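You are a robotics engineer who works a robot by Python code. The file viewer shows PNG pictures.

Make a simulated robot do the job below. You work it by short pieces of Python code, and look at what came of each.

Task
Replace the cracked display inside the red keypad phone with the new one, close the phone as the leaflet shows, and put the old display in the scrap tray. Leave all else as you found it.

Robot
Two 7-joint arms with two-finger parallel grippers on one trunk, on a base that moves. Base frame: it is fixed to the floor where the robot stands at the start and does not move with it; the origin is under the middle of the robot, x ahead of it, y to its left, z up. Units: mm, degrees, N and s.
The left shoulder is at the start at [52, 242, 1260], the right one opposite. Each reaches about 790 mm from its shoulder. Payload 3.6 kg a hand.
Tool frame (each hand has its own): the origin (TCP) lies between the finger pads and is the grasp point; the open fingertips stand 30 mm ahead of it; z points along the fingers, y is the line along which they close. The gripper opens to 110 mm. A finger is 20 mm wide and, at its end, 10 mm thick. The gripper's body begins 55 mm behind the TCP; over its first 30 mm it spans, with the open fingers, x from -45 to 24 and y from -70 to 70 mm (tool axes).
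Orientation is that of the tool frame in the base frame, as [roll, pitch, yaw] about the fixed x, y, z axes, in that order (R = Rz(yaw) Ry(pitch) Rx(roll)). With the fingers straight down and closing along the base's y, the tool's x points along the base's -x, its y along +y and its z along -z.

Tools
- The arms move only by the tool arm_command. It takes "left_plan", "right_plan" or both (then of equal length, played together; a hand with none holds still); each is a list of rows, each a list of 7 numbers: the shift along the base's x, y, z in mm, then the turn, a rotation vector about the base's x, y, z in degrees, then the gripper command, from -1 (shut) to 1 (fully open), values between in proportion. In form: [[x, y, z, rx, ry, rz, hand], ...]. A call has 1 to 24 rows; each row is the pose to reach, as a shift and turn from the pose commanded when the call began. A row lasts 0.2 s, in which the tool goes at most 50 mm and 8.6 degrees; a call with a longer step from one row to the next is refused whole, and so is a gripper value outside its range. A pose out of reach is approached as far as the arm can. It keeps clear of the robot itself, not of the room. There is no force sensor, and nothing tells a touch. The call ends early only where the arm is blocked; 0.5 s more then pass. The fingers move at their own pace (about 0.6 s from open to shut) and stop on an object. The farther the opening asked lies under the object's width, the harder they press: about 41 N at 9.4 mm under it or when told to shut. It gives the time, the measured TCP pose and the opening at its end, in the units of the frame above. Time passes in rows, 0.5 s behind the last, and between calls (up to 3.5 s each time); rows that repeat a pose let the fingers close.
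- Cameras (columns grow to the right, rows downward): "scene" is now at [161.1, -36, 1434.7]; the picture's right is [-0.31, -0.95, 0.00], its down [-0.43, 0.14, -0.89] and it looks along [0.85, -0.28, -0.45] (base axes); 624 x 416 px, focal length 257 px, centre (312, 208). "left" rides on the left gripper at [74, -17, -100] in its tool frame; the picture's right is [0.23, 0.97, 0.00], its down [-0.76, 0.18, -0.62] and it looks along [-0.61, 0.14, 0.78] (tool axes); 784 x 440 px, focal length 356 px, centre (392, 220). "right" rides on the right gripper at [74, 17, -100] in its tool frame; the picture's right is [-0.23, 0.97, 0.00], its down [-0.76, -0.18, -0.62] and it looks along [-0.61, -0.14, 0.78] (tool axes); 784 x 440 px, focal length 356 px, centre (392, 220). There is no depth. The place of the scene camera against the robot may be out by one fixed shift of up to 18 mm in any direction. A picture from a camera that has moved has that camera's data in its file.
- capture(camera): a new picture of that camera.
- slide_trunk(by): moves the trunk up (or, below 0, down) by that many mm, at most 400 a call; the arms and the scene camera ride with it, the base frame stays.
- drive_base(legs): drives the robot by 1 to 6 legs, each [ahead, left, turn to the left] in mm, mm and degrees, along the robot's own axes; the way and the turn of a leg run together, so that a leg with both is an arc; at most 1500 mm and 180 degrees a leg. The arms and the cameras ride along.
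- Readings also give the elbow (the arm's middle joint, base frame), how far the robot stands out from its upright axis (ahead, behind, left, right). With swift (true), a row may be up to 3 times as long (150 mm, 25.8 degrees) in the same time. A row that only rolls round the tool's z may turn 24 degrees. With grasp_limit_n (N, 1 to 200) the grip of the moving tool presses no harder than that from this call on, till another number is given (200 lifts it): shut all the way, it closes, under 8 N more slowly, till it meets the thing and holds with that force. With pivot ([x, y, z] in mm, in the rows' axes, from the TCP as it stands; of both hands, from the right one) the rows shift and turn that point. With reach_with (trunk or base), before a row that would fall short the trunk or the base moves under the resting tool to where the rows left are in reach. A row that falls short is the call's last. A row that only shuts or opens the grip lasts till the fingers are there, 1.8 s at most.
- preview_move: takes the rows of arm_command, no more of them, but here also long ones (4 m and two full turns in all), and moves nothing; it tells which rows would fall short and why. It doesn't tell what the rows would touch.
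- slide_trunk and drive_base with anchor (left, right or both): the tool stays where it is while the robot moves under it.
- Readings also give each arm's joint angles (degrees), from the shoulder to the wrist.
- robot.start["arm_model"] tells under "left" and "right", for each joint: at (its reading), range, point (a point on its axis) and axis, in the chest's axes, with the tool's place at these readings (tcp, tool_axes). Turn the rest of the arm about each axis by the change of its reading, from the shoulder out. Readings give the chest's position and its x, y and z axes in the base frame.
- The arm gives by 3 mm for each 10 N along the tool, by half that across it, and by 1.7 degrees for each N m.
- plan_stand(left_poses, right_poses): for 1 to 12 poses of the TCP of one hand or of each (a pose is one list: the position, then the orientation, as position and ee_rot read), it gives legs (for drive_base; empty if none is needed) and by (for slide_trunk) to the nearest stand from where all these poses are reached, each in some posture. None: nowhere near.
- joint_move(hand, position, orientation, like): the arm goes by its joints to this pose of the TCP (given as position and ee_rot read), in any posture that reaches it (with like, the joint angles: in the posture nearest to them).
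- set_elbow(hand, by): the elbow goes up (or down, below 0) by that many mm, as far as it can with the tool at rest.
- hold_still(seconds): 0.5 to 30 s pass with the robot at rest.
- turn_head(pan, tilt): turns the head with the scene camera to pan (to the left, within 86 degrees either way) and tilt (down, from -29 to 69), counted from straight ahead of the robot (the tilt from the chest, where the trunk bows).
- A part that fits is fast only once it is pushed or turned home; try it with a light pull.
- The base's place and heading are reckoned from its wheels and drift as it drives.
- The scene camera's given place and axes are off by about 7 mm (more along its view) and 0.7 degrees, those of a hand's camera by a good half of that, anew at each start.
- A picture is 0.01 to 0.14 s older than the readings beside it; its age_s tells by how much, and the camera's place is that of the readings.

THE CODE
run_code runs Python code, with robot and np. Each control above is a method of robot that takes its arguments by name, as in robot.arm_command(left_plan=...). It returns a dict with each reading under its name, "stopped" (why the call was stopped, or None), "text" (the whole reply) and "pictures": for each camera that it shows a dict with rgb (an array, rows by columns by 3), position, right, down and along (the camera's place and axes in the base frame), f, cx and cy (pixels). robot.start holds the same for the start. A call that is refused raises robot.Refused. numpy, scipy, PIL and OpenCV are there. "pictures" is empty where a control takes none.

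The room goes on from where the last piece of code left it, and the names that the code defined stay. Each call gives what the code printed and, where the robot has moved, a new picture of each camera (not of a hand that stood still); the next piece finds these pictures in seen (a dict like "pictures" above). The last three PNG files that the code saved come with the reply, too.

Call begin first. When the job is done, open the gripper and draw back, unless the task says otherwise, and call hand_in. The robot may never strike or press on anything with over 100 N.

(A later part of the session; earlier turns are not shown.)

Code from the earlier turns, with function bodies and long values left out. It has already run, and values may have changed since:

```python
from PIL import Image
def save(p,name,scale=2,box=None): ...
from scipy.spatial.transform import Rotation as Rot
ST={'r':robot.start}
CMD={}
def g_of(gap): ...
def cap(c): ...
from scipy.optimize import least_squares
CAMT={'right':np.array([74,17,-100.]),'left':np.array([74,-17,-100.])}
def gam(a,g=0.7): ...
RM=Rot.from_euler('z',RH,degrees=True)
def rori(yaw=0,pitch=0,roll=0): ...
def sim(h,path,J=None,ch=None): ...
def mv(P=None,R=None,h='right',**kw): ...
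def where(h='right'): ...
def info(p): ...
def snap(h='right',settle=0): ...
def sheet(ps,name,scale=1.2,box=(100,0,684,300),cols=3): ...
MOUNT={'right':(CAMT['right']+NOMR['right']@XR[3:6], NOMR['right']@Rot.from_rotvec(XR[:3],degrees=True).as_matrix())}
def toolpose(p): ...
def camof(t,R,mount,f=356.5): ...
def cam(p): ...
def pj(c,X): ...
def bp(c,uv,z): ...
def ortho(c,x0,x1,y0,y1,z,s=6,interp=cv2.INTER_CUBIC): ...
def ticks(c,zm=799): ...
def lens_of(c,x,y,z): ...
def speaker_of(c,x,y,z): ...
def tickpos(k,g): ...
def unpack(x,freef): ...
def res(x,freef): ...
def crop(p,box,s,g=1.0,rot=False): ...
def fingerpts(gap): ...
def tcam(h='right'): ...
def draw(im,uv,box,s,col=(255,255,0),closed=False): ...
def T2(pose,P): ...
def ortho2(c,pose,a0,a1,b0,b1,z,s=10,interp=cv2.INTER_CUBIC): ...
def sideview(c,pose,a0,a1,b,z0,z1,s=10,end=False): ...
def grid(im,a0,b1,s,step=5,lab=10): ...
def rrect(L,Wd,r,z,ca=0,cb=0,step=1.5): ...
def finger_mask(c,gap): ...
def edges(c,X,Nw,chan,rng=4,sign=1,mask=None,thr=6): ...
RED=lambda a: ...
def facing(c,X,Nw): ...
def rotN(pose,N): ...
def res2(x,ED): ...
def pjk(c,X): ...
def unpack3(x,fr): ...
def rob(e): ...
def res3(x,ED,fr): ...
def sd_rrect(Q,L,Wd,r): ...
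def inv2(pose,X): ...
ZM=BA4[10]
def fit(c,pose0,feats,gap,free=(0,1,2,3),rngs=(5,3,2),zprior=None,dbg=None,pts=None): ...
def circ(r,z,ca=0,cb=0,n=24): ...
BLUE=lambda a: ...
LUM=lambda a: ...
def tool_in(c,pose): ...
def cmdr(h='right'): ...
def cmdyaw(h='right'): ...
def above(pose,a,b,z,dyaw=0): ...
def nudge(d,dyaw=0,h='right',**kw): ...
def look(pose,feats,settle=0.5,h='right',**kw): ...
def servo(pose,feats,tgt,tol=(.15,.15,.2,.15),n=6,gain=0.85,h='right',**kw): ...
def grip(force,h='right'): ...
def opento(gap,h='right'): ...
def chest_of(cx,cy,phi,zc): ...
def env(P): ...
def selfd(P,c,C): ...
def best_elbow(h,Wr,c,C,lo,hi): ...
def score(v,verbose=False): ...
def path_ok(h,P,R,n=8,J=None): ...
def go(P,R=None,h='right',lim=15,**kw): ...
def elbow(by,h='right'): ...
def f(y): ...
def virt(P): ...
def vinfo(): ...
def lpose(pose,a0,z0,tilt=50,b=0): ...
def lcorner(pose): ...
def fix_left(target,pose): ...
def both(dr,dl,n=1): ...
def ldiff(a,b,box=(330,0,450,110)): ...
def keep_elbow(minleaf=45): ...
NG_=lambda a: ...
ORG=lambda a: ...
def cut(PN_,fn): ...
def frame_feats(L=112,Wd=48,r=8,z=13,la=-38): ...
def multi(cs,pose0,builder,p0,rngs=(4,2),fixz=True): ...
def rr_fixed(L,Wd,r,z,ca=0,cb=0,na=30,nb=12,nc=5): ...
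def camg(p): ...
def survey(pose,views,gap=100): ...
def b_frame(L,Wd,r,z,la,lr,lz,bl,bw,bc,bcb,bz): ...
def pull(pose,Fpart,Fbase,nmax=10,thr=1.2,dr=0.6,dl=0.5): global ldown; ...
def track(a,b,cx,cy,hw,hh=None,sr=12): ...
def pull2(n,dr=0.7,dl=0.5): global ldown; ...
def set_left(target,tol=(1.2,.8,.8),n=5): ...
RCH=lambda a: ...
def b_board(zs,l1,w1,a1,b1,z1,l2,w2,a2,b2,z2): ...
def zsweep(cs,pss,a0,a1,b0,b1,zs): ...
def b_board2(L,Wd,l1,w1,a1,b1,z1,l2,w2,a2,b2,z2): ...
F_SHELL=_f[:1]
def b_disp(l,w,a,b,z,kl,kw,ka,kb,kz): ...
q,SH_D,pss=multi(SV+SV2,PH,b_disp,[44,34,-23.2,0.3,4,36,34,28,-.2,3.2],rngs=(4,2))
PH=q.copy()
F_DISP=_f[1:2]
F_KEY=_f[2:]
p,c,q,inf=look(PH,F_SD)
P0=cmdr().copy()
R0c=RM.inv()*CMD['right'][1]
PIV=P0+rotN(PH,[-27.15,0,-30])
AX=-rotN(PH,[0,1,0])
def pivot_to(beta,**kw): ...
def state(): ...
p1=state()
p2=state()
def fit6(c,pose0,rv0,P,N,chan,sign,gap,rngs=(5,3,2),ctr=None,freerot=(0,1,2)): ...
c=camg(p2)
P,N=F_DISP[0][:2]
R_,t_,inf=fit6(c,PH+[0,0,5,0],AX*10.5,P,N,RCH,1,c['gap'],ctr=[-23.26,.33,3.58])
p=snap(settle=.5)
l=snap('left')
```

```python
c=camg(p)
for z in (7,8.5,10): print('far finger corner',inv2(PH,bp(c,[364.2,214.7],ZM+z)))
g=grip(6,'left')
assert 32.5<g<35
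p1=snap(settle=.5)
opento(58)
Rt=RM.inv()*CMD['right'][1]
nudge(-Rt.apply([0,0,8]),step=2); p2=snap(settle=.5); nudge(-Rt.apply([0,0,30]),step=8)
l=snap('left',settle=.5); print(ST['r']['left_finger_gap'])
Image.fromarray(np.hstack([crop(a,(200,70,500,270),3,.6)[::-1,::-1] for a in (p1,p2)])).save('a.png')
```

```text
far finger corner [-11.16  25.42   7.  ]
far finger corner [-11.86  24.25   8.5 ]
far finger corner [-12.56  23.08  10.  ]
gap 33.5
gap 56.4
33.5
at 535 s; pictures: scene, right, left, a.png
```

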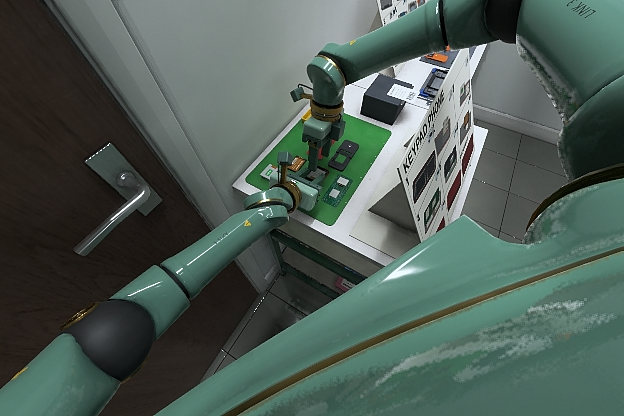

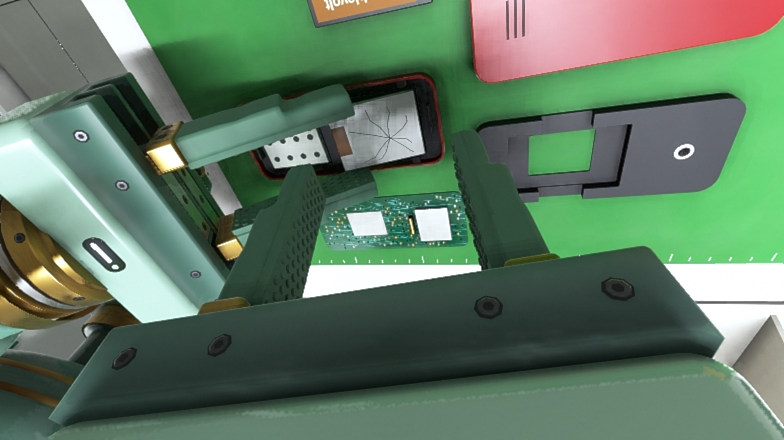

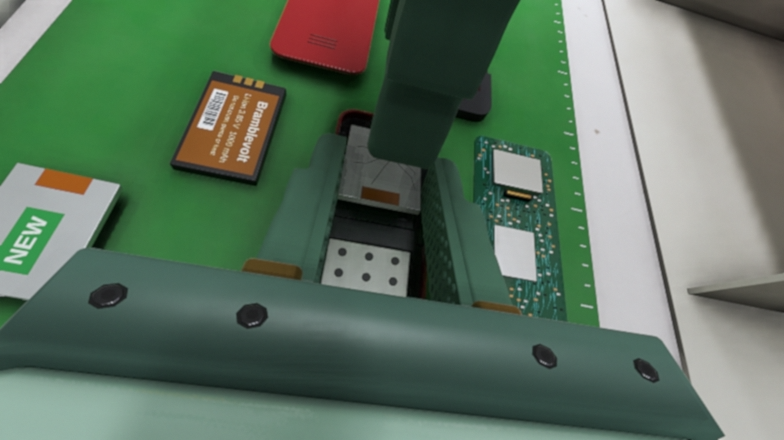

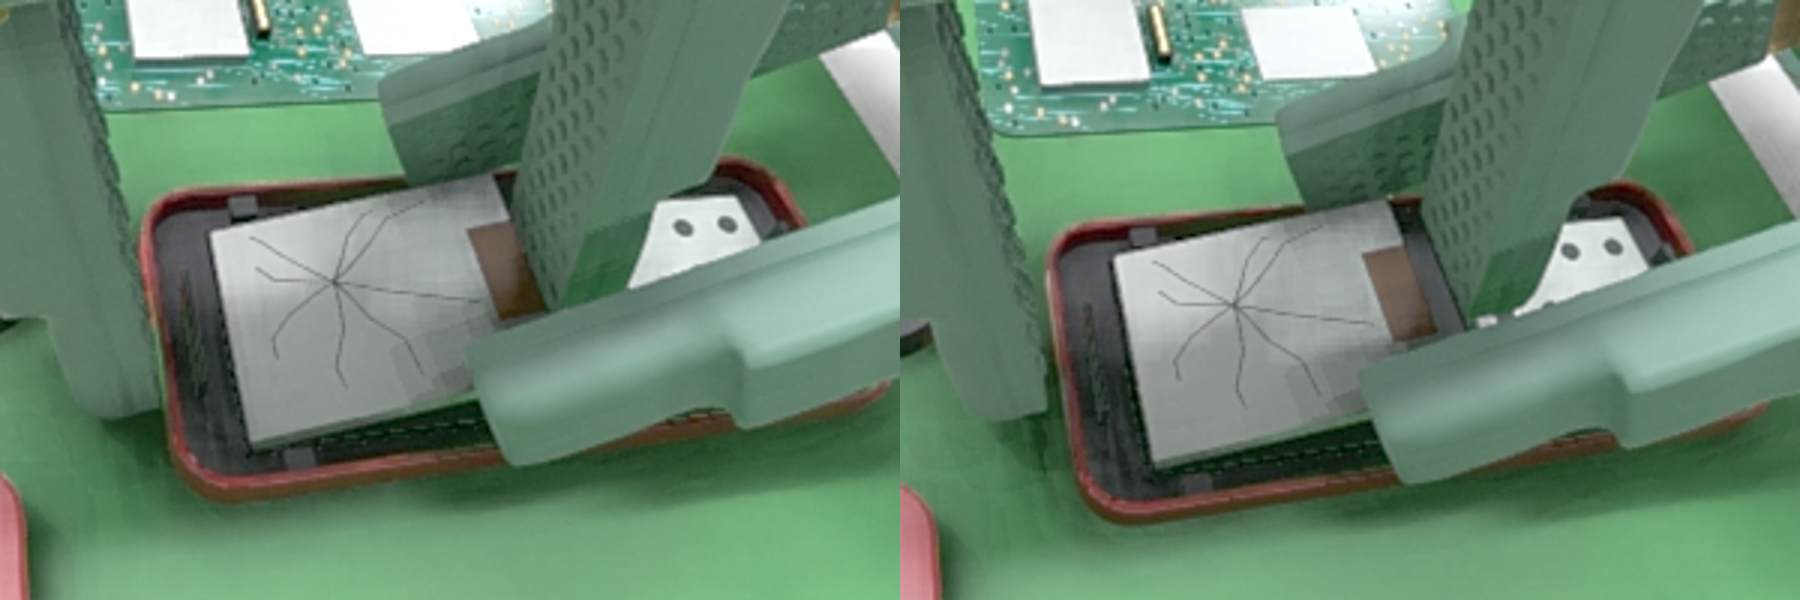

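```python
go(T2(PH,[-70,-5,100]),rori(PH[3]+90),step=15); keep_elbow()
nudge(rotN(PH,[1,0,8]),h='left',step=2); nudge(rotN(PH,[10,0,22]),h='left',step=6)
go(*lpose(PH,22,42,77),h='left',step=8,astep=3); print(lcorner(PH),ST['r']['left_finger_gap']); where('left')
go(T2(PH,[-60,0,110]),rori(PH[3]+45)); go(T2(PH,[-5,0,100]),rori(PH[3]),g=g_of(50)); keep_elbow()
p=snap(settle=.5); c=camg(p)
lc=lcorner(PH); OD=np.r_[T2(PH,[lc[0]-9.5+23.26,0,0])[:2],ZM+lc[2]+3.8-3.58,PH[3]]
R_,t_,inf=fit6(c,OD,[0,0,0],P,N,RCH,1,c['gap'],ctr=[-23.26,.33,3.58],rngs=(9,5,3,2)); print(inv2(PH,t_),(Rot.from_euler('z',-PH[3],degrees=True)*R_).as_euler('xyz',degrees=True),inf)
im=crop(p,(250,20,550,280),3.6,.6); draw(im,pj(c,R_.apply([[22,17,0],[22,-17,0],[-22,-17,0],[-22,17,0]])+t_),(250,20),3.6,closed=True); Image.fromarray(im).save('a.png')
```

```text
[22.34 -0.25 42.56] 33.5
left [860.9 131.9 862.6] rpy [ 0.  76.8 91. ] gap 33.5 J [35.9, -1.4, -70.3, 70.0, 2.3, -8.2, -150.1] {'leaf': 72, 'wall': 112, 'handle': 90, 'table': 28, 'box': 375}
right [860.6  77.8 901.5] rpy [-0.1  0.1 90.6] gap 50.9 J [109.6, 36.5, -137.8, 97.9, -98.2, 58.0, 99.8] {'leaf': 92, 'wall': 112, 'handle': 234, 'table': 151, 'box': 207}
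elbow [ 648.5    8.9 1273.8]
[10.51  0.77 48.15] [-0.38  1.44  0.19] {'n': 43, 'rms': 0.15}
at 545 s; pictures: scene, right, left, a.png
```

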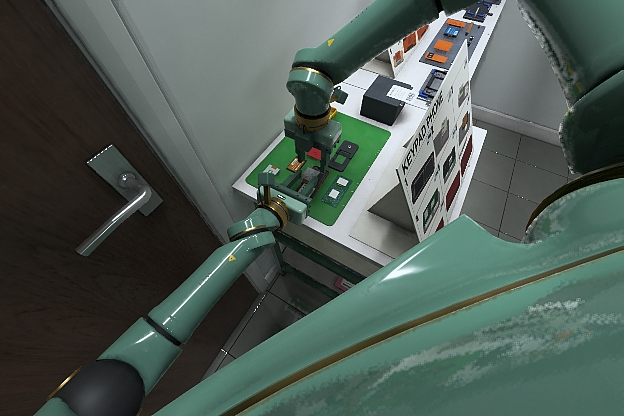

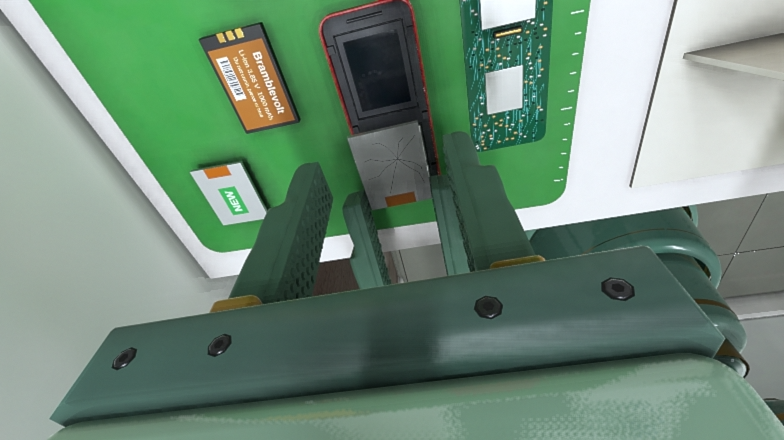

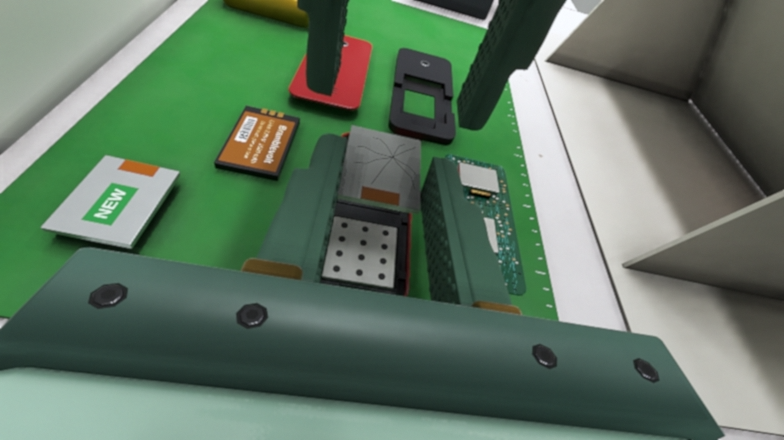

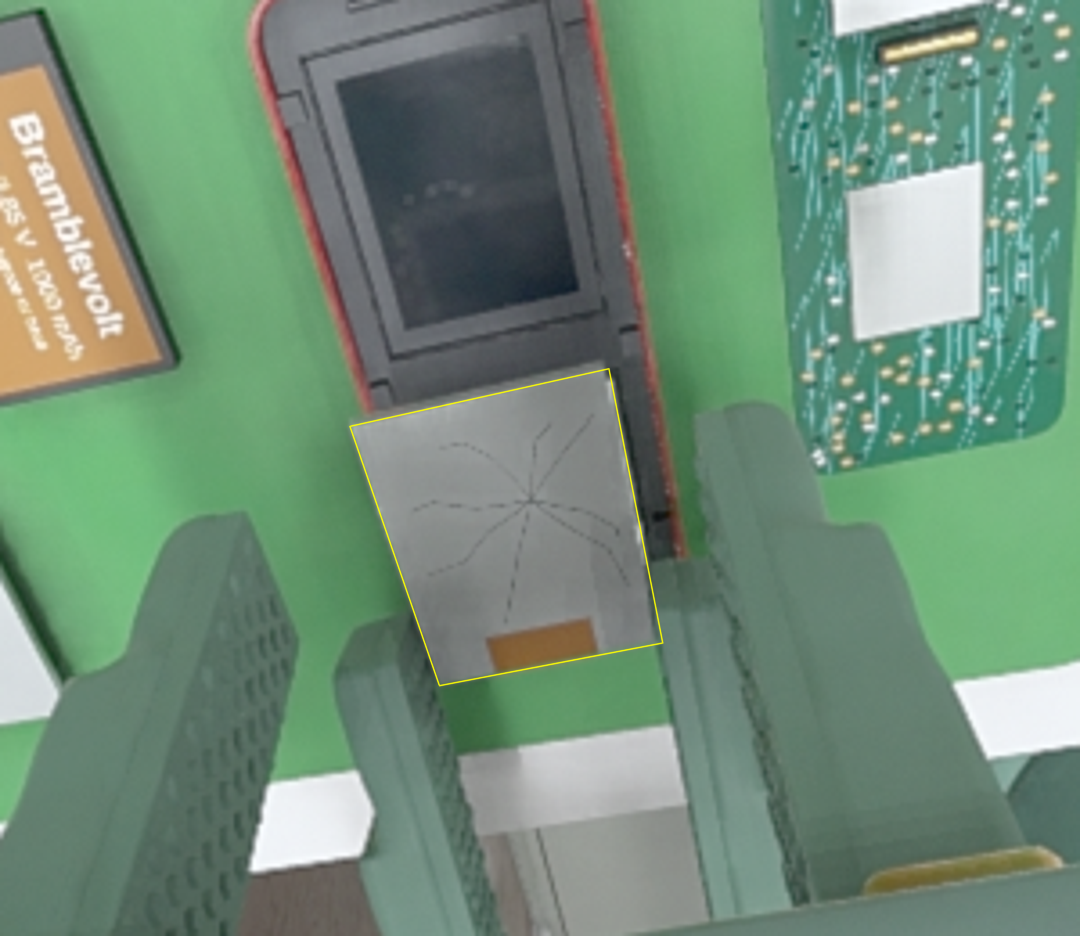

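```python
opento(43)
go(*above(PH,-1,0.7,56),step=10); go(*above(PH,-1,0.7,44.6),step=4)
p=snap(settle=.5); c=camg(p)
R_,t_,inf=fit6(c,np.r_[t_[:2]-rotN(PH,[-23.26,.33,0])[:2],t_[2]-3.58,PH[3]],[0,0,0],P,N,RCH,1,c['gap'],ctr=[-23.26,.33,3.58],rngs=(6,3,2)); d=inv2(PH,t_)-tool_in(c,PH)[:3]; print('display top centre from fingertips',d,inf)
assert 1.5<d[2]<6 and abs(d[1])<2.5
g=grip(6); assert 32.5<g<35
opento(44,'left'); nudge(rotN(PH,[30,0,0]),h='left',step=8); go(*lpose(PH,85,35,62),h='left',step=10,astep=4)
SP_OLD=np.array([921,112,ZM,90.])
go(T2(SP_OLD,[-d[0],0,70]),rori(90),step=15); keep_elbow(); where()
go(T2(SP_OLD,[-d[0],0,30+4]),step=8); nudge([0,0,-3.6],step=1)
p=snap(settle=.5); print(cam(p)['t'][2]-30-ZM)
opento(41); nudge([0,0,35],step=8)
p=snap(settle=.5); c=camg(p)
print('gripper body corners',[bp(camof(np.zeros(3),np.eye(3),MOUNT['right']),uv,-55) for uv in ([117,328],[649,247])])
Image.fromarray(crop(p,(0,0,600,300),3,.7)).save('a.png')
```

```text
gap 42.4
display top centre from fingertips [8.67 0.28 3.92] {'n': 44, 'rms': 0.13}
gap 33.7
gap 43.5
right [921.7 105.2 873. ] rpy [ 0.3 -0.1 90.1] gap 33.7 J [96.3, 29.2, -123.1, 83.0, -103.5, 67.4, 95.6] {'leaf': 79, 'wall': 50, 'handle': 201, 'table': 120, 'box': 217}
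1.7860969910434505
gap 40.8
gripper body corners [array([ 22.06, -55.23, -55.  ]), array([ 21.72,  56.01, -55.  ])]
at 563 s; pictures: scene, right, left, a.png
```

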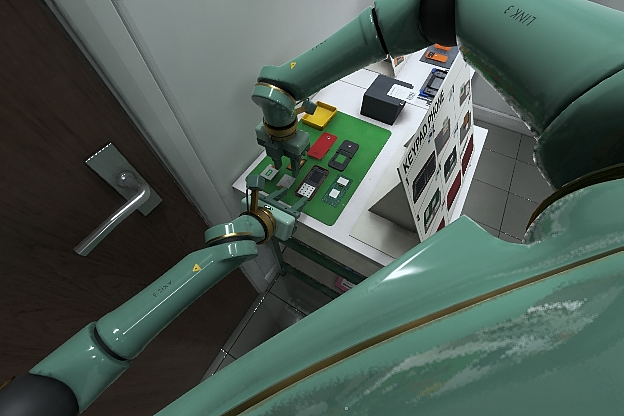

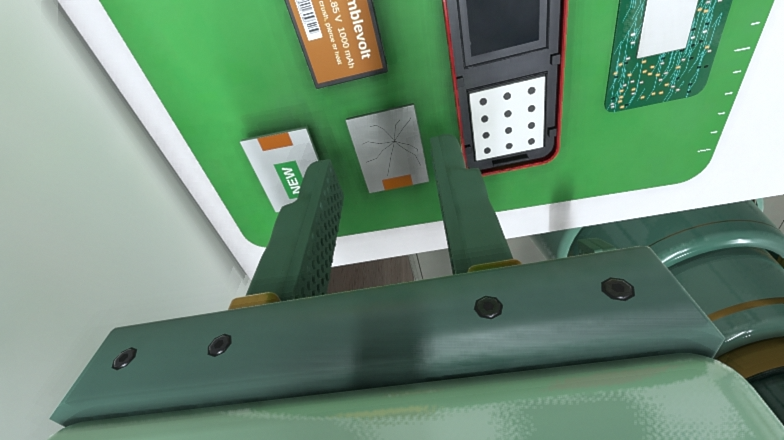

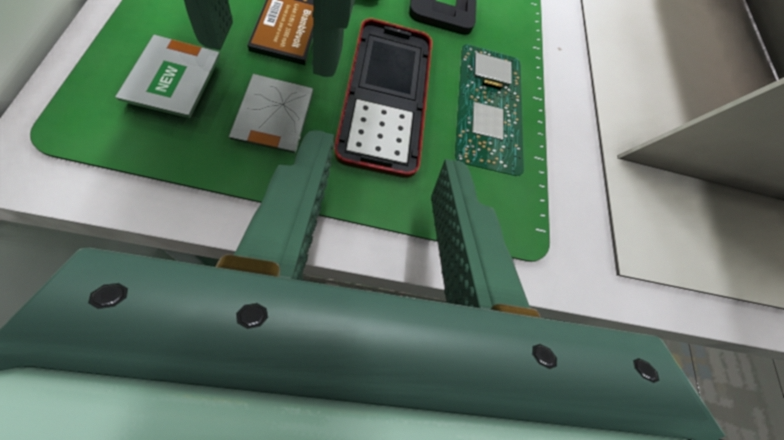

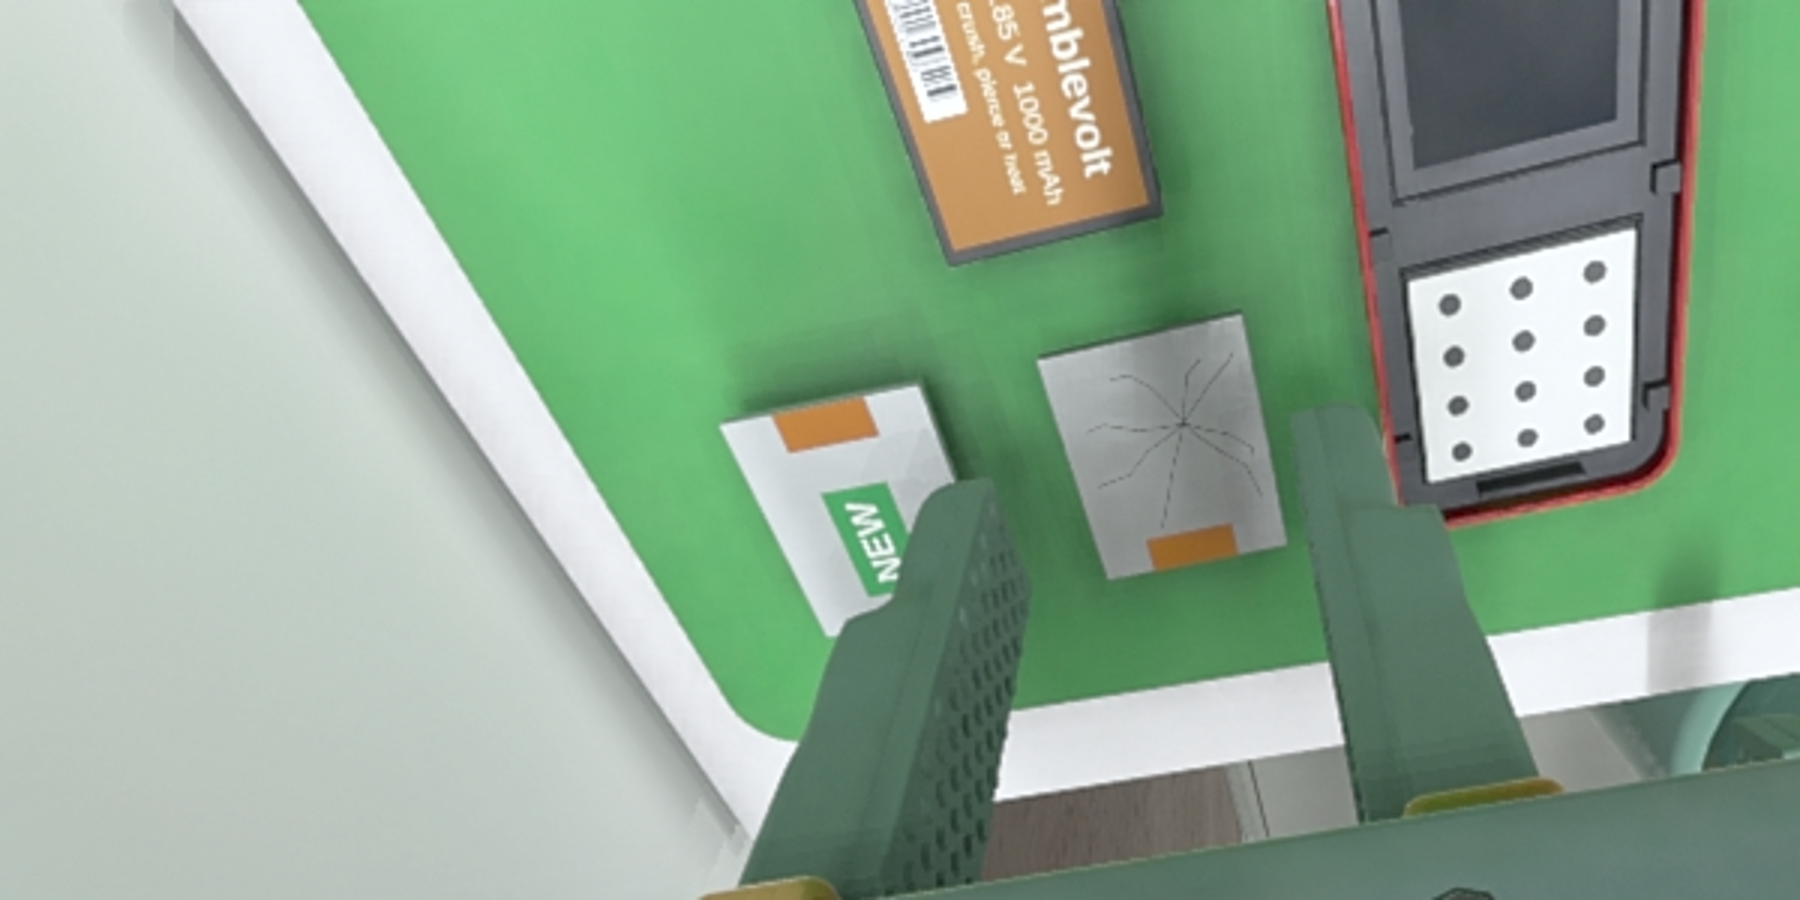

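```python
print('table back edge',bp(c,[58,0],800),bp(c,[250,275.5],800))
p=snap(); q,inf=fit(c,np.r_[T2(SP_OLD,[23.26,0,0])[:2],ZM-1,90],F_DISP,c['gap'],rngs=(8,4,2)); print('old display',q,q[2]-ZM,inf); OLD=q.copy()
EV=survey(PH,[(-20,0,15,0,0),(-5,0,20,0,0),(-25,-10,20,45,0),(-25,-15,15,90,0)],gap=75)
F_SK=F_SHELL+F_KEY
ims=[]
for c in EV:
    q,inf=fit(c,PH,F_SK,c['gap'],rngs=(6,3,2)); print(q-PH,inf); ims.append(grid(gam(ortho2(c,q,-57,13,-24,24,1.6,13),.55),-57,24,13))
Image.fromarray(np.vstack([np.hstack(ims[:2]),np.hstack(ims[2:])])).save('a.png')
```

```text
table back edge [1040.91   18.73  800.  ] [1040.76  189.33  800.  ]
old display [922.55 138.31 801.92  90.2 ] -1.5375567755614838 {'n': 48, 'rms': 0.12, 'sd': array([0.11, 0.2 , 0.4 , 0.22])}
gap 74.6
[ 0.16  1.41 -0.61 -0.12] {'n': 125, 'rms': 0.13, 'sd': array([0.04, 0.19, 0.19, 0.06])}
[-0.55  1.52 -0.17 -0.06] {'n': 126, 'rms': 0.13, 'sd': array([0.04, 0.17, 0.18, 0.06])}
[-0.34  0.82 -0.99 -0.1 ] {'n': 86, 'rms': 0.13, 'sd': array([0.19, 0.32, 0.41, 0.11])}
[ 0.73  0.21  0.5  -0.02] {'n': 66, 'rms': 0.12, 'sd': array([0.17, 0.07, 0.21, 0.12])}
at 571 s; pictures: scene, right, a.png
```

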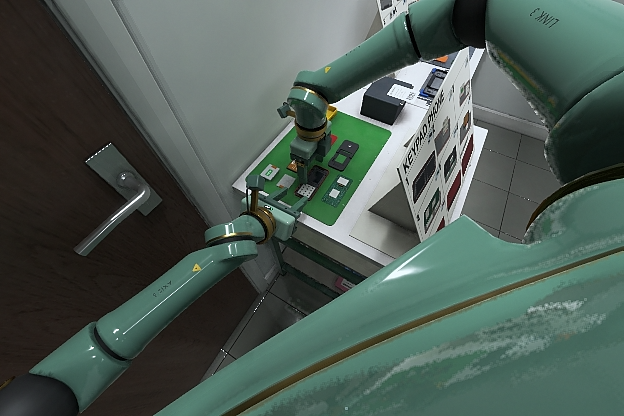

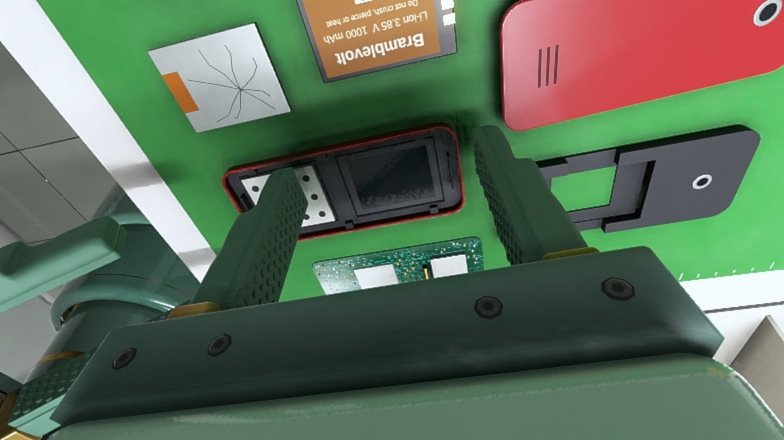

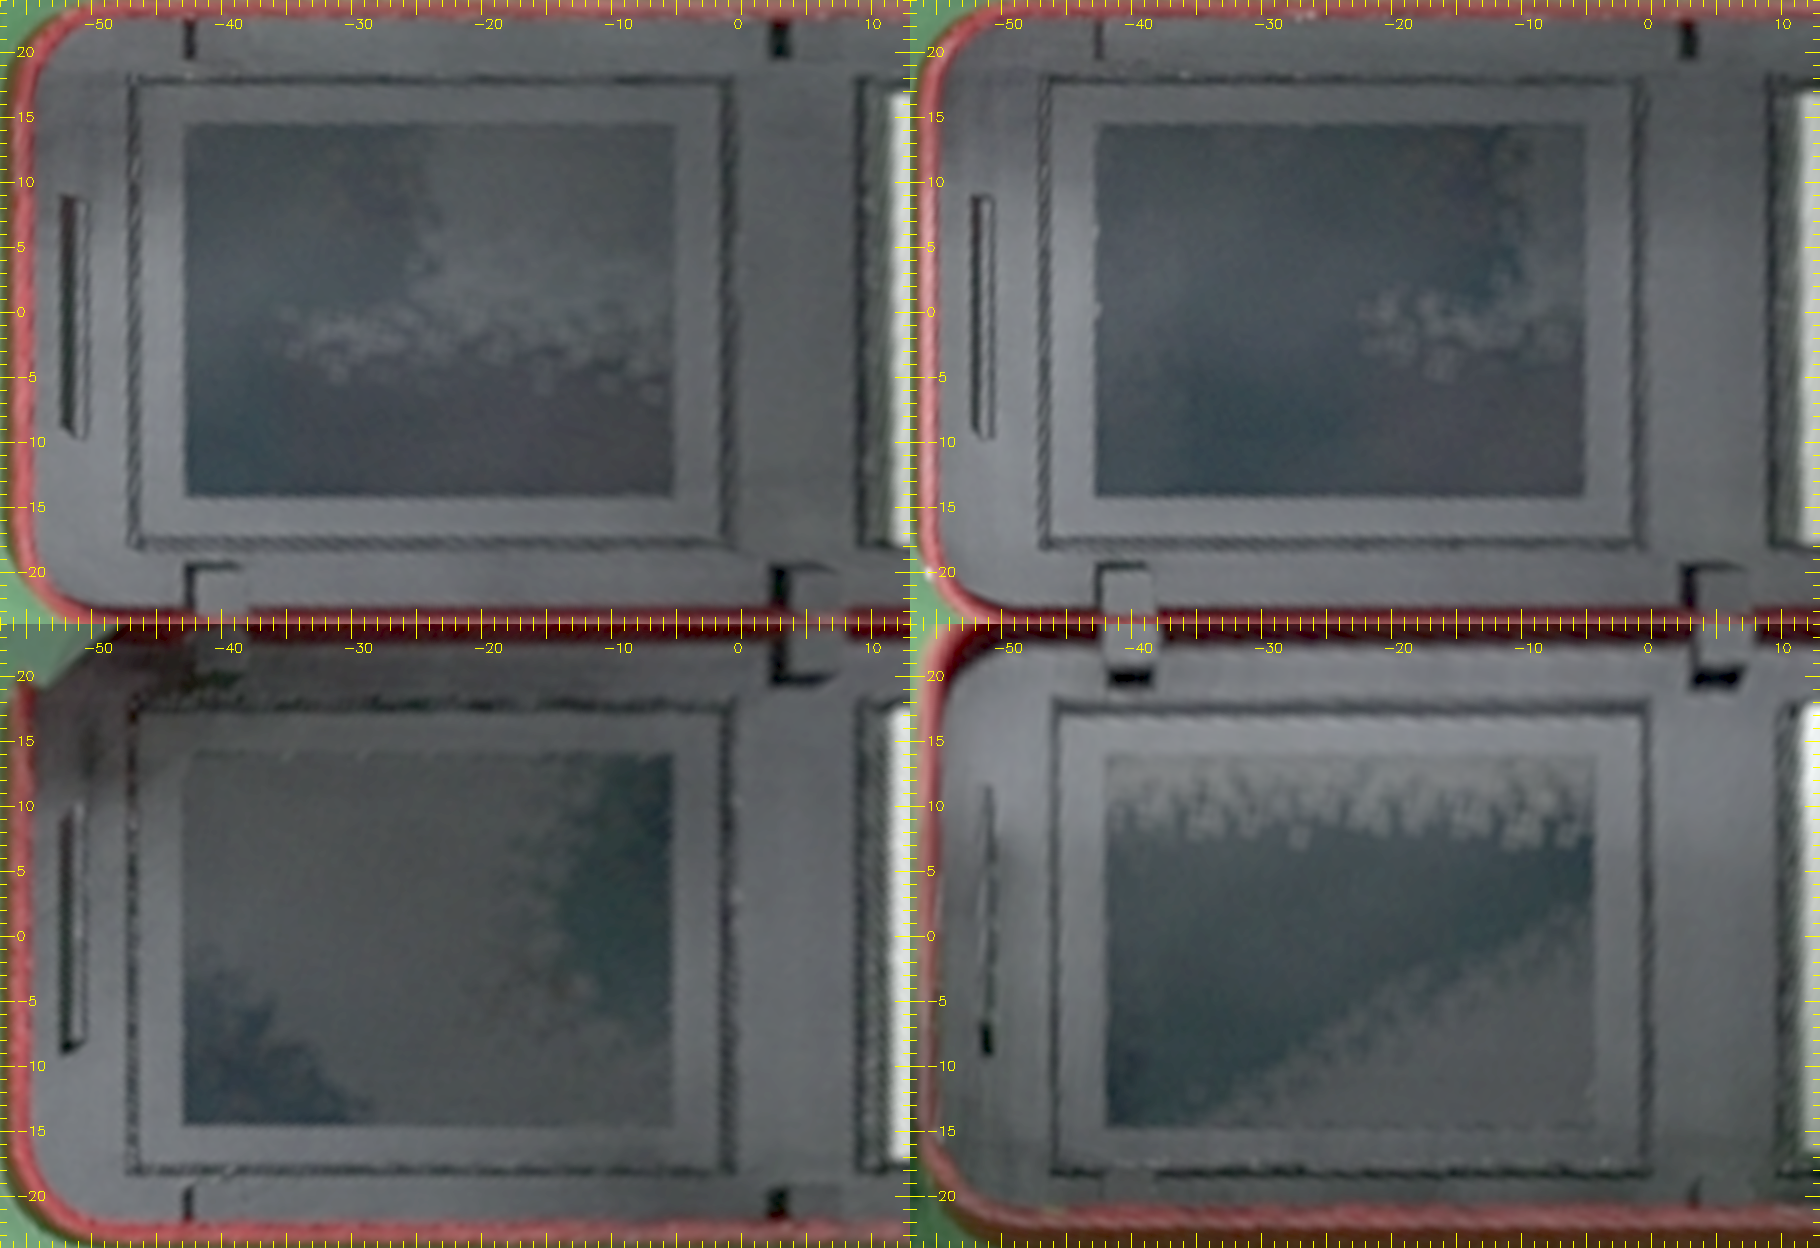

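```python
def b_sh(Li,Wi,ri,ka,kb):
    return [F_SHELL[0],(*rr_fixed(Li,Wi,ri,5.5),RED,-1,'near'),(*rr_fixed(SH_D[5],SH_D[6],0,SH_D[9],ka,kb,10,10,0),RCH,1,'all')]
q,SH_S,pss=multi(EV,PH+[0,1,0,0],b_sh,[109,45,6.8,28.77,-.32],rngs=(3,2)); PH=q.copy()
_f=b_sh(*SH_S); F_SH2=_f[:2]; F_KEY=_f[2:]; F_SK=_f
nudge(rotN(PH,[15,15,0]),h='left',step=10)
go([905,70,890],rori(180),g=g_of(42)); keep_elbow()
go([915,90,890],rori(225)); keep_elbow(); go([930,105,880],rori(270)); keep_elbow(); where()
ND=np.array([973.2,112.3,ZM+10.2-3.58,-91.5]); ND[:2]=T2(ND,[23.26,-.33,0])[:2]
p,c,q,inf=look(ND,F_DISP,rngs=(8,4,2)); print(q,q[2]+3.58-ZM,inf); ND=q.copy()
print(path_ok('right',*above(ND,-23.26,.33,2)))
```

```text
pose [861.39  83.11  90.57] shape [109.9   45.32   6.87  29.39  -0.3 ] sd [0.09 0.07 0.11 0.03 0.03] n 522 med 0.111
 shifts [[ 0.11 -0.59 -0.21  0.69]
 [ 0.31  0.45 -0.46 -0.3 ]
 [-0.42  0.04 -0.59  0.4 ]]
right [929.6 106.9 881.2] rpy [ -0.3  -0.2 -90.1] gap 41.1 J [99.2, 26.7, -126.8, 81.8, -98.9, 65.4, -84.5] {'leaf': 94, 'wall': 42, 'handle': 146, 'table': 128, 'box': 263}
[973.38  89.21 809.65 -91.22] 9.774940602185211 {'n': 39, 'rms': 0.01, 'sd': array([0.12, 0.15, 0.39, 0.19])}
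(np.float64(4.84260680883187e-05), {'leaf': 64, 'wall': -2, 'handle': 143, 'table': 90, 'box': 262}, array([  90.86,   17.34, -124.25,   63.07,  -94.96,   65.58,  -91.54]))
at 578 s; pictures: scene, right, left
```

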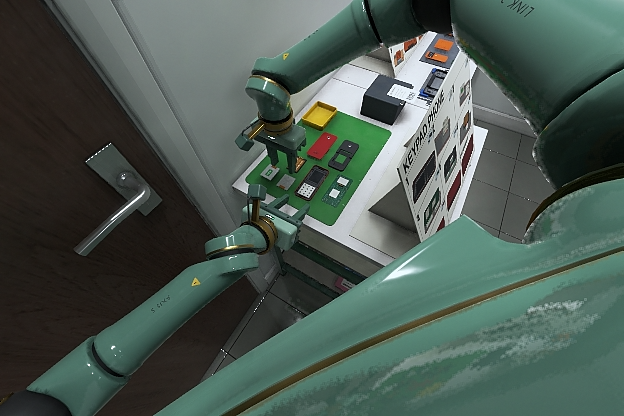

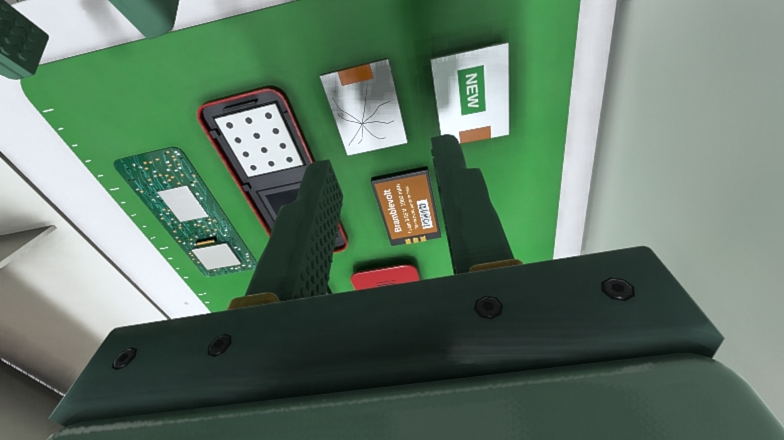

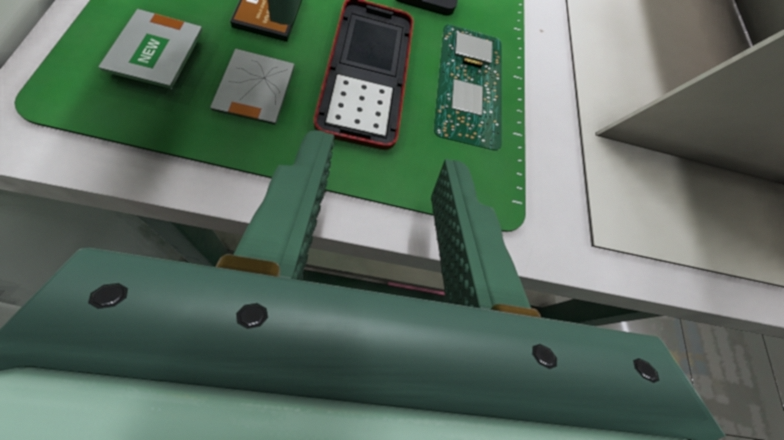

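```python
def spheres(h,p,R,pts):
    S=[]; hw=max(57,ST['r'][h+'_finger_gap']/2+17)-14
    for a,b,ra in ((1,3,66),(3,5,48),(5,6,50)):
        for t in np.linspace(0,1,9): S.append(list(pts[a]*(1-t)+pts[b]*t)+[ra])
    S.append(list(pts[3])+[72]); S.append(list(pts[5])+[57])
    for x in (-33,12):
        for y in (-hw,-hw/3,hw/3,hw):
            for z in (-65,-100): S.append(list(p+R.apply([x,y,z]))+[16])
    S.append(list(p+R.apply(CAMT[h]+[5,0,-8]))+[27])
    S=np.array(S); S[:,:3]=RM.inv().apply(S[:,:3]); return S
ctr=[-23.26,.33]
go(*above(ND,-23.26,8*-1,30),step=6,lim=10); where()
go(*above(ND,*ctr,14),step=3,lim=10); p,c,q,inf=look(ND,F_DISP); print(tool_in(c,q),q-ND,inf,'cmd-meas',cmdr()-c['t'])
save(cap('scene'),'a.png',6,(200,40,380,240))
```

```text
right [965.6 115.3 870.7] rpy [ -0.    0.2 -91.4] gap 41.1 J [95.3, 20.3, -124.6, 70.3, -95.7, 67.0, -88.9] {'leaf': 82, 'wall': 23, 'handle': 136, 'table': 118, 'box': 272}
[-24.34   0.54  15.52   0.14  -0.02   0.17] [-0.28 -0.37 -0.73 -0.25] {'n': 48, 'rms': 0.07, 'sd': array([0.1 , 0.15, 0.29, 0.19])} cmd-meas [-0.07 -0.61 -0.79]
at 582 s; pictures: scene, right, a.png
```

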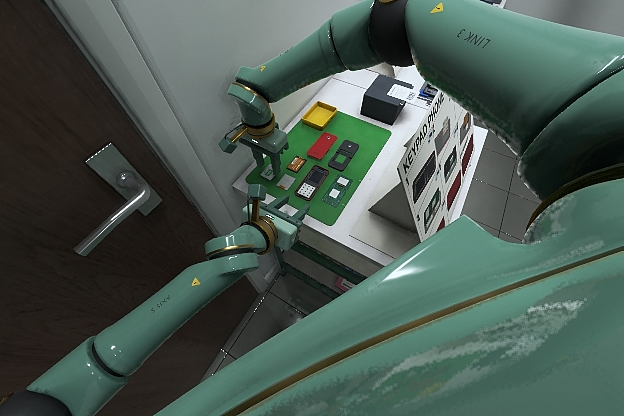

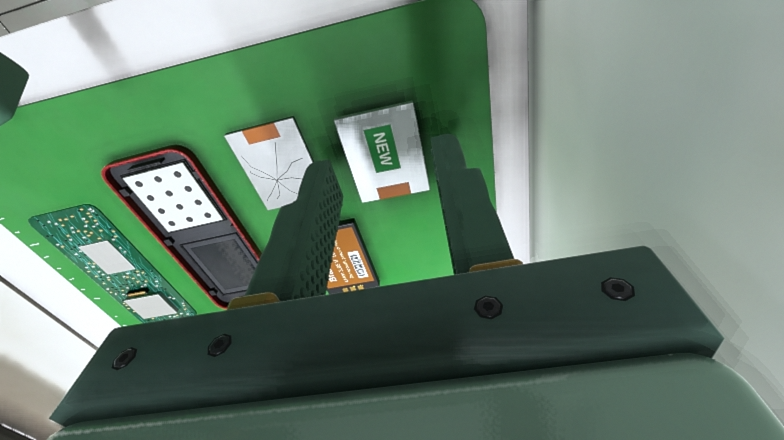

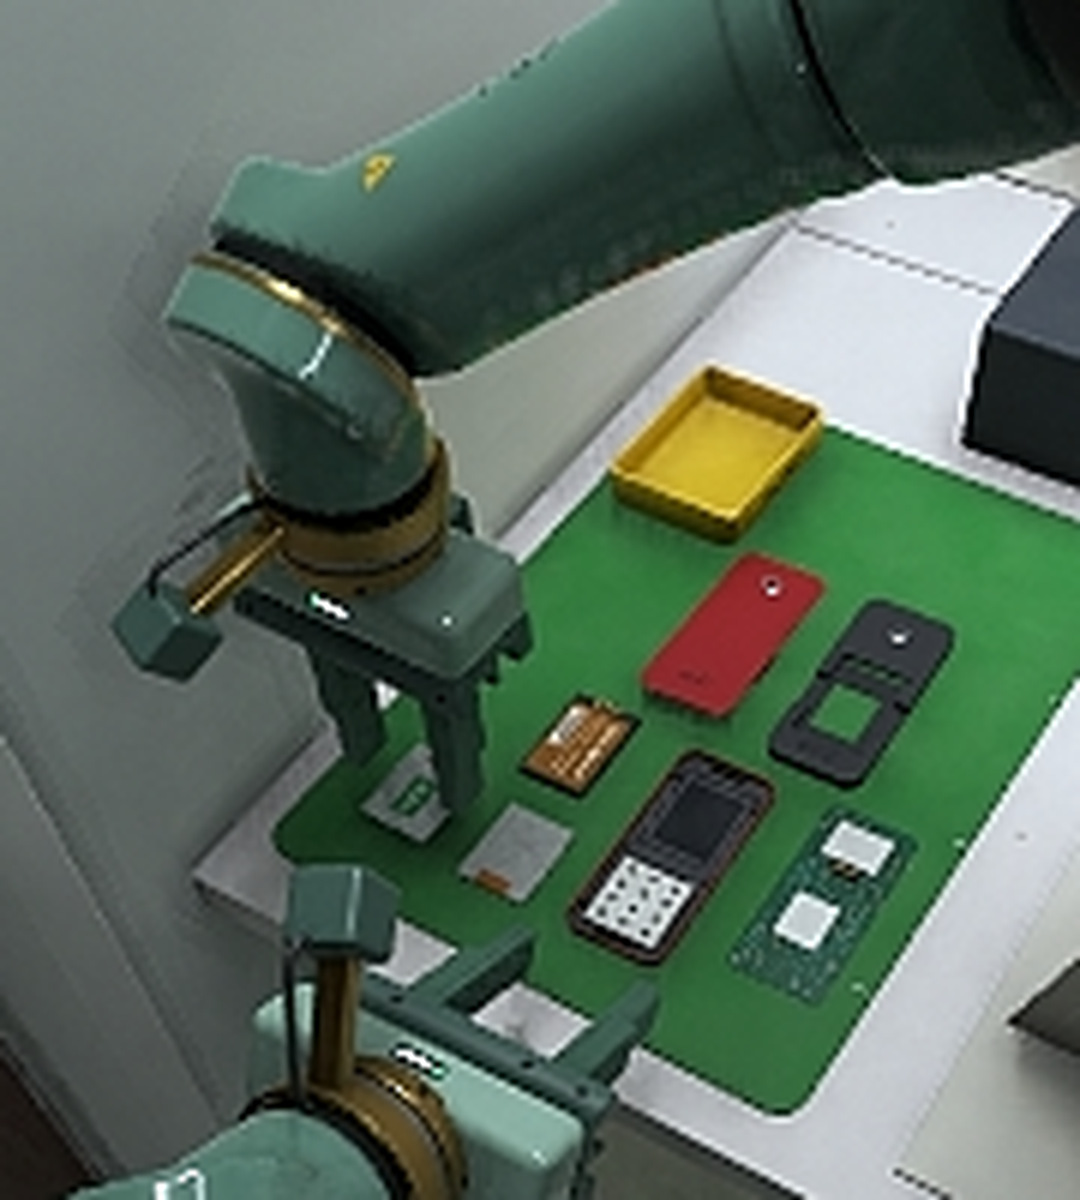

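```python
print(where('right')); print(where('left'))
print(ND, PH)
```

```text
right [973.8 113.4 854.4] rpy [ -0.    0.2 -91.4] gap 41.1 J [92.5, 18.1, -124.1, 65.0, -95.0, 66.6, -91.2] {'leaf': 71, 'wall': 15, 'handle': 140, 'table': 102, 'box': 269}
None
left [845.5 203.2 861.4] rpy [-0.3 62.1 90.6] gap 43.5 J [39.1, 11.5, -78.4, 93.9, 17.3, -36.8, -140.2] {'leaf': 107, 'wall': 78, 'handle': 72, 'table': 78, 'box': 439}
None
[973.38  89.21 809.65 -91.22] [861.39  83.11 803.46  90.57]
at 582 s; pictures: none, as the robot has not moved
```

```python
p,c,q,inf=look(ND,F_DISP)
print(p,q,inf)
print(tool_in(c,q))
from PIL import Image
Image.fromarray(c['rgb']).resize((1568,880),Image.LANCZOS).save('r.png')
print(F_DISP if not callable(F_DISP) else 'fn')
```

```text
{'position': array([1010.5,  -15.8,  954.8]), 'right': array([ 0.9 , -0.44, -0.  ]), 'down': array([-0.34, -0.7 ,  0.62]), 'along': array([-0.27, -0.56, -0.78]), 'f': 356.5, 'cx': 392.0, 'cy': 220.0, 'age_s': 0.025, 'rgb': array([[[138, 141, 135],
        [138, 142, 135],
        [138, 142, 135],
        ...,
        [154, 167, 160],
        [154, 167, 160],
        [153, 167, 160]],

       [[139, 142, 138],
        [139, 141, 136],
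        [139, 142, 136],
        ...,
        [155, 168, 161],
        [153, 166, 159],
        [153, 166, 159]],

       [[139, 140, 136],
        [139, 142, 137],
        [140, 142, 137],
        ...,
        [153, 166, 160],
        [155, 167, 161],
        [155, 167, 161]],

       ...,

       [[ 51,  53,  47],
        [ 53,  54,  49],
        [ 53,  53,  48],
        ...,
        [102, 127, 113],
        [103, 128, 114],
        [105, 130, 117]],

       [[ 53,  54,  48],
        [ 53,  54,  48],
        [ 55,  55,  50],
        ...,
        [100, 125, 111],
        [102, 127, 113],
        [103, 128, 116]],

       [[ 54,  54,  48],
        [ 53,  52,  47],
        [ 54,  53,  48],
        ...,
        [100, 126, 112],
        [100, 126, 112],
        [101, 126, 113]]], shape=(440, 784, 3), dtype=uint8), 'tcp': array([976.9, -83.1, 854.5]), 'R': Rotation.from_matrix(array([[ 0.22,  0.97,  0.  ],
                            [ 0.97, -0.22,  0.  ],
                            [ 0.  , -0.  , -1.  ]])), 'hand': 'right', 'cmd': (array([977.07, -84.02, 853.65]), Rotation.from_matrix(array([[ 0.22,  0.98,  0.  ],
                            [ 0.98, -0.22, -0.  ],
                            [ 0.  ,  0.  , -1.  ]]))), 'gap': 41.1, 'J': array([  92.5,   18.2, -124.1,   65.1,  -95. ,   66.6,  -91.2]), 'ch': (array([ 685.5,  374.1, 1234.2]), array([[ 0.76,  0.64,  0.08],
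       [-0.64,  0.77, -0.07],
       [-0.11,  0.  ,  0.99]]))} [973.11  88.9  809.03 -91.48] {'n': 48, 'rms': 0.11, 'sd': array([0.11, 0.16, 0.3 , 0.19])}
[-24.23   0.49  15.51   0.15  -0.02   0.17]
[(array([[-44.31,  17.41,   3.58],
       [-41.07,  17.41,   3.58],
       [-37.83,  17.41,   3.58],
       [-34.6 ,  17.41,   3.58],
       [-31.36,  17.41,   3.58],
       [-28.12,  17.41,   3.58],
       [-24.88,  17.41,   3.58],
       [-21.64,  17.41,   3.58],
       [-18.4 ,  17.41,   3.58],
       [-15.17,  17.41,   3.58],
       [-11.93,  17.41,   3.58],
       [ -8.69,  17.41,   3.58],
       [ -5.45,  17.41,   3.58],
       [ -2.21,  17.41,   3.58],
       [ -1.21, -15.75,   3.58],
       [ -1.21, -12.18,   3.58],
       [ -1.21,  -8.61,   3.58],
       [ -1.21,  -5.03,   3.58],
       [ -1.21,  -1.46,   3.58],
       [ -1.21,   2.11,   3.58],
       [ -1.21,   5.69,   3.58],
       [ -1.21,   9.26,   3.58],
       [ -1.21,  12.83,   3.58],
       [ -1.21,  16.41,   3.58],
       [-44.31, -16.75,   3.58],
       [-41.07, -16.75,   3.58],
       [-37.83, -16.75,   3.58],
       [-34.6 , -16.75,   3.58],
       [-31.36, -16.75,   3.58],
       [-28.12, -16.75,   3.58],
       [-24.88, -16.75,   3.58],
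       [-21.64, -16.75,   3.58],
       [-18.4 , -16.75,   3.58],
       [-15.17, -16.75,   3.58],
       [-11.93, -16.75,   3.58],
       [ -8.69, -16.75,   3.58],
       [ -5.45, -16.75,   3.58],
       [ -2.21, -16.75,   3.58],
       [-45.31, -15.75,   3.58],
       [-45.31, -12.18,   3.58],
       [-45.31,  -8.61,   3.58],
       [-45.31,  -5.03,   3.58],
       [-45.31,  -1.46,   3.58],
       [-45.31,   2.11,   3.58],
       [-45.31,   5.69,   3.58],
       [-45.31,   9.26,   3.58],
       [-45.31,  12.83,   3.58],
       [-45.31,  16.41,   3.58]]), array([[ 0.,  1.,  0.],
       [ 0.,  1.,  0.],
       [ 0.,  1.,  0.],
       [ 0.,  1.,  0.],
       [ 0.,  1.,  0.],
       [ 0.,  1.,  0.],
       [ 0.,  1.,  0.],
       [ 0.,  1.,  0.],
       [ 0.,  1.,  0.],
       [ 0.,  1.,  0.],
       [ 0.,  1.,  0.],
       [ 0.,  1.,  0.],
       [ 0.,  1.,  0.],
       [ 0.,  1.,  0.],
       [ 1.,  0.,  0.],
       [ 1.,  0.,  0.],
       [ 1.,  0.,  0.],
       [ 1.,  0.,  0.],
       [ 1.,  0.,  0.],
       [ 1.,  0.,  0.],
       [ 1.,  0.,  0.],
       [ 1.,  0.,  0.],
       [ 1.,  0.,  0.],
       [ 1.,  0.,  0.],
       [ 0., -1.,  0.],
       [ 0., -1.,  0.],
       [ 0., -1.,  0.],
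       [ 0., -1.,  0.],
       [ 0., -1.,  0.],
       [ 0., -1.,  0.],
       [ 0., -1.,  0.],
       [ 0., -1.,  0.],
       [ 0., -1.,  0.],
       [ 0., -1.,  0.],
       [ 0., -1.,  0.],
       [ 0., -1.,  0.],
       [ 0., -1.,  0.],
       [ 0., -1.,  0.],
       [-1.,  0.,  0.],
       [-1.,  0.,  0.],
       [-1.,  0.,  0.],
       [-1.,  0.,  0.],
       [-1.,  0.,  0.],
       [-1.,  0.,  0.],
       [-1.,  0.,  0.],
       [-1.,  0.,  0.],
       [-1.,  0.,  0.],
       [-1.,  0.,  0.]]), <function <lambda> at 0x7fb2cf147240>, 1, 'all')]
at 582 s; pictures: scene, r.png
```

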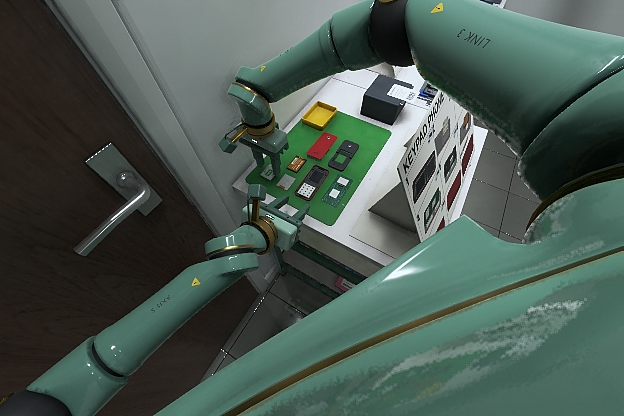

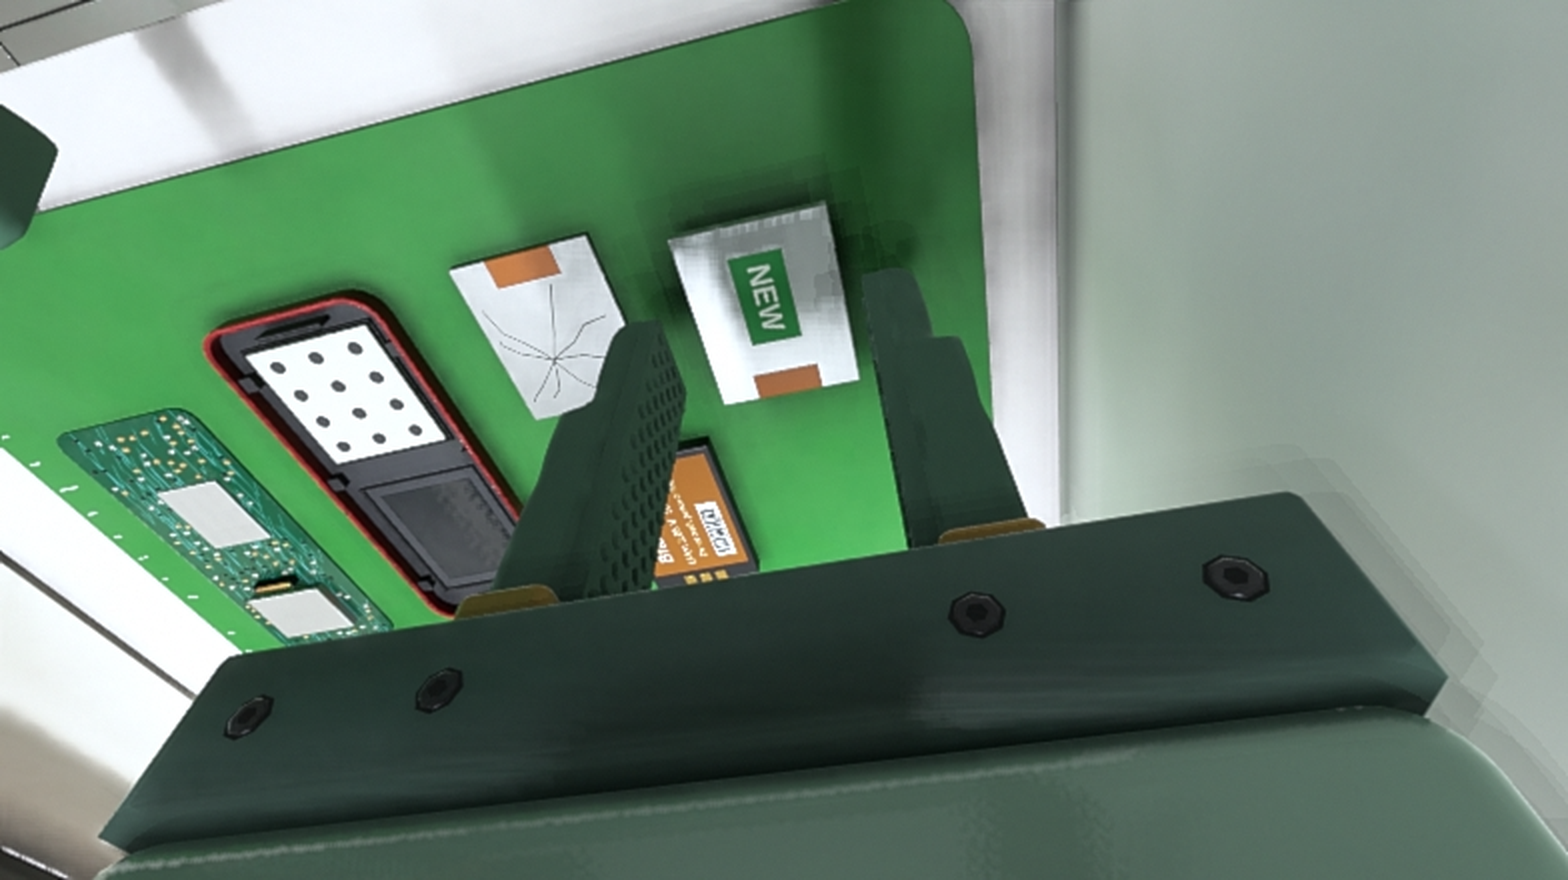

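```python
ND=np.array(q)
r=servo(ND,F_DISP,[-23.26,0.33,7,0],n=3,gain=0.8)
print(type(r), len(r) if hasattr(r,'__len__') else '')
p,c,q,inf=look(ND,F_DISP); print(q,inf,tool_in(c,q))
Image.fromarray(c['rgb']).resize((1568,880),Image.LANCZOS).save('r.png')
```

```text
at [-24.22   0.46  15.48   0.15  -0.02   0.17] 47 0.12
  suspicious
<class 'tuple'> 4
[973.11  88.87 808.96 -91.49] {'n': 48, 'rms': 0.1, 'sd': array([0.11, 0.16, 0.3 , 0.2 ])} [-24.26   0.48  15.53   0.15  -0.02   0.17]
at 583 s; pictures: scene, r.png
```

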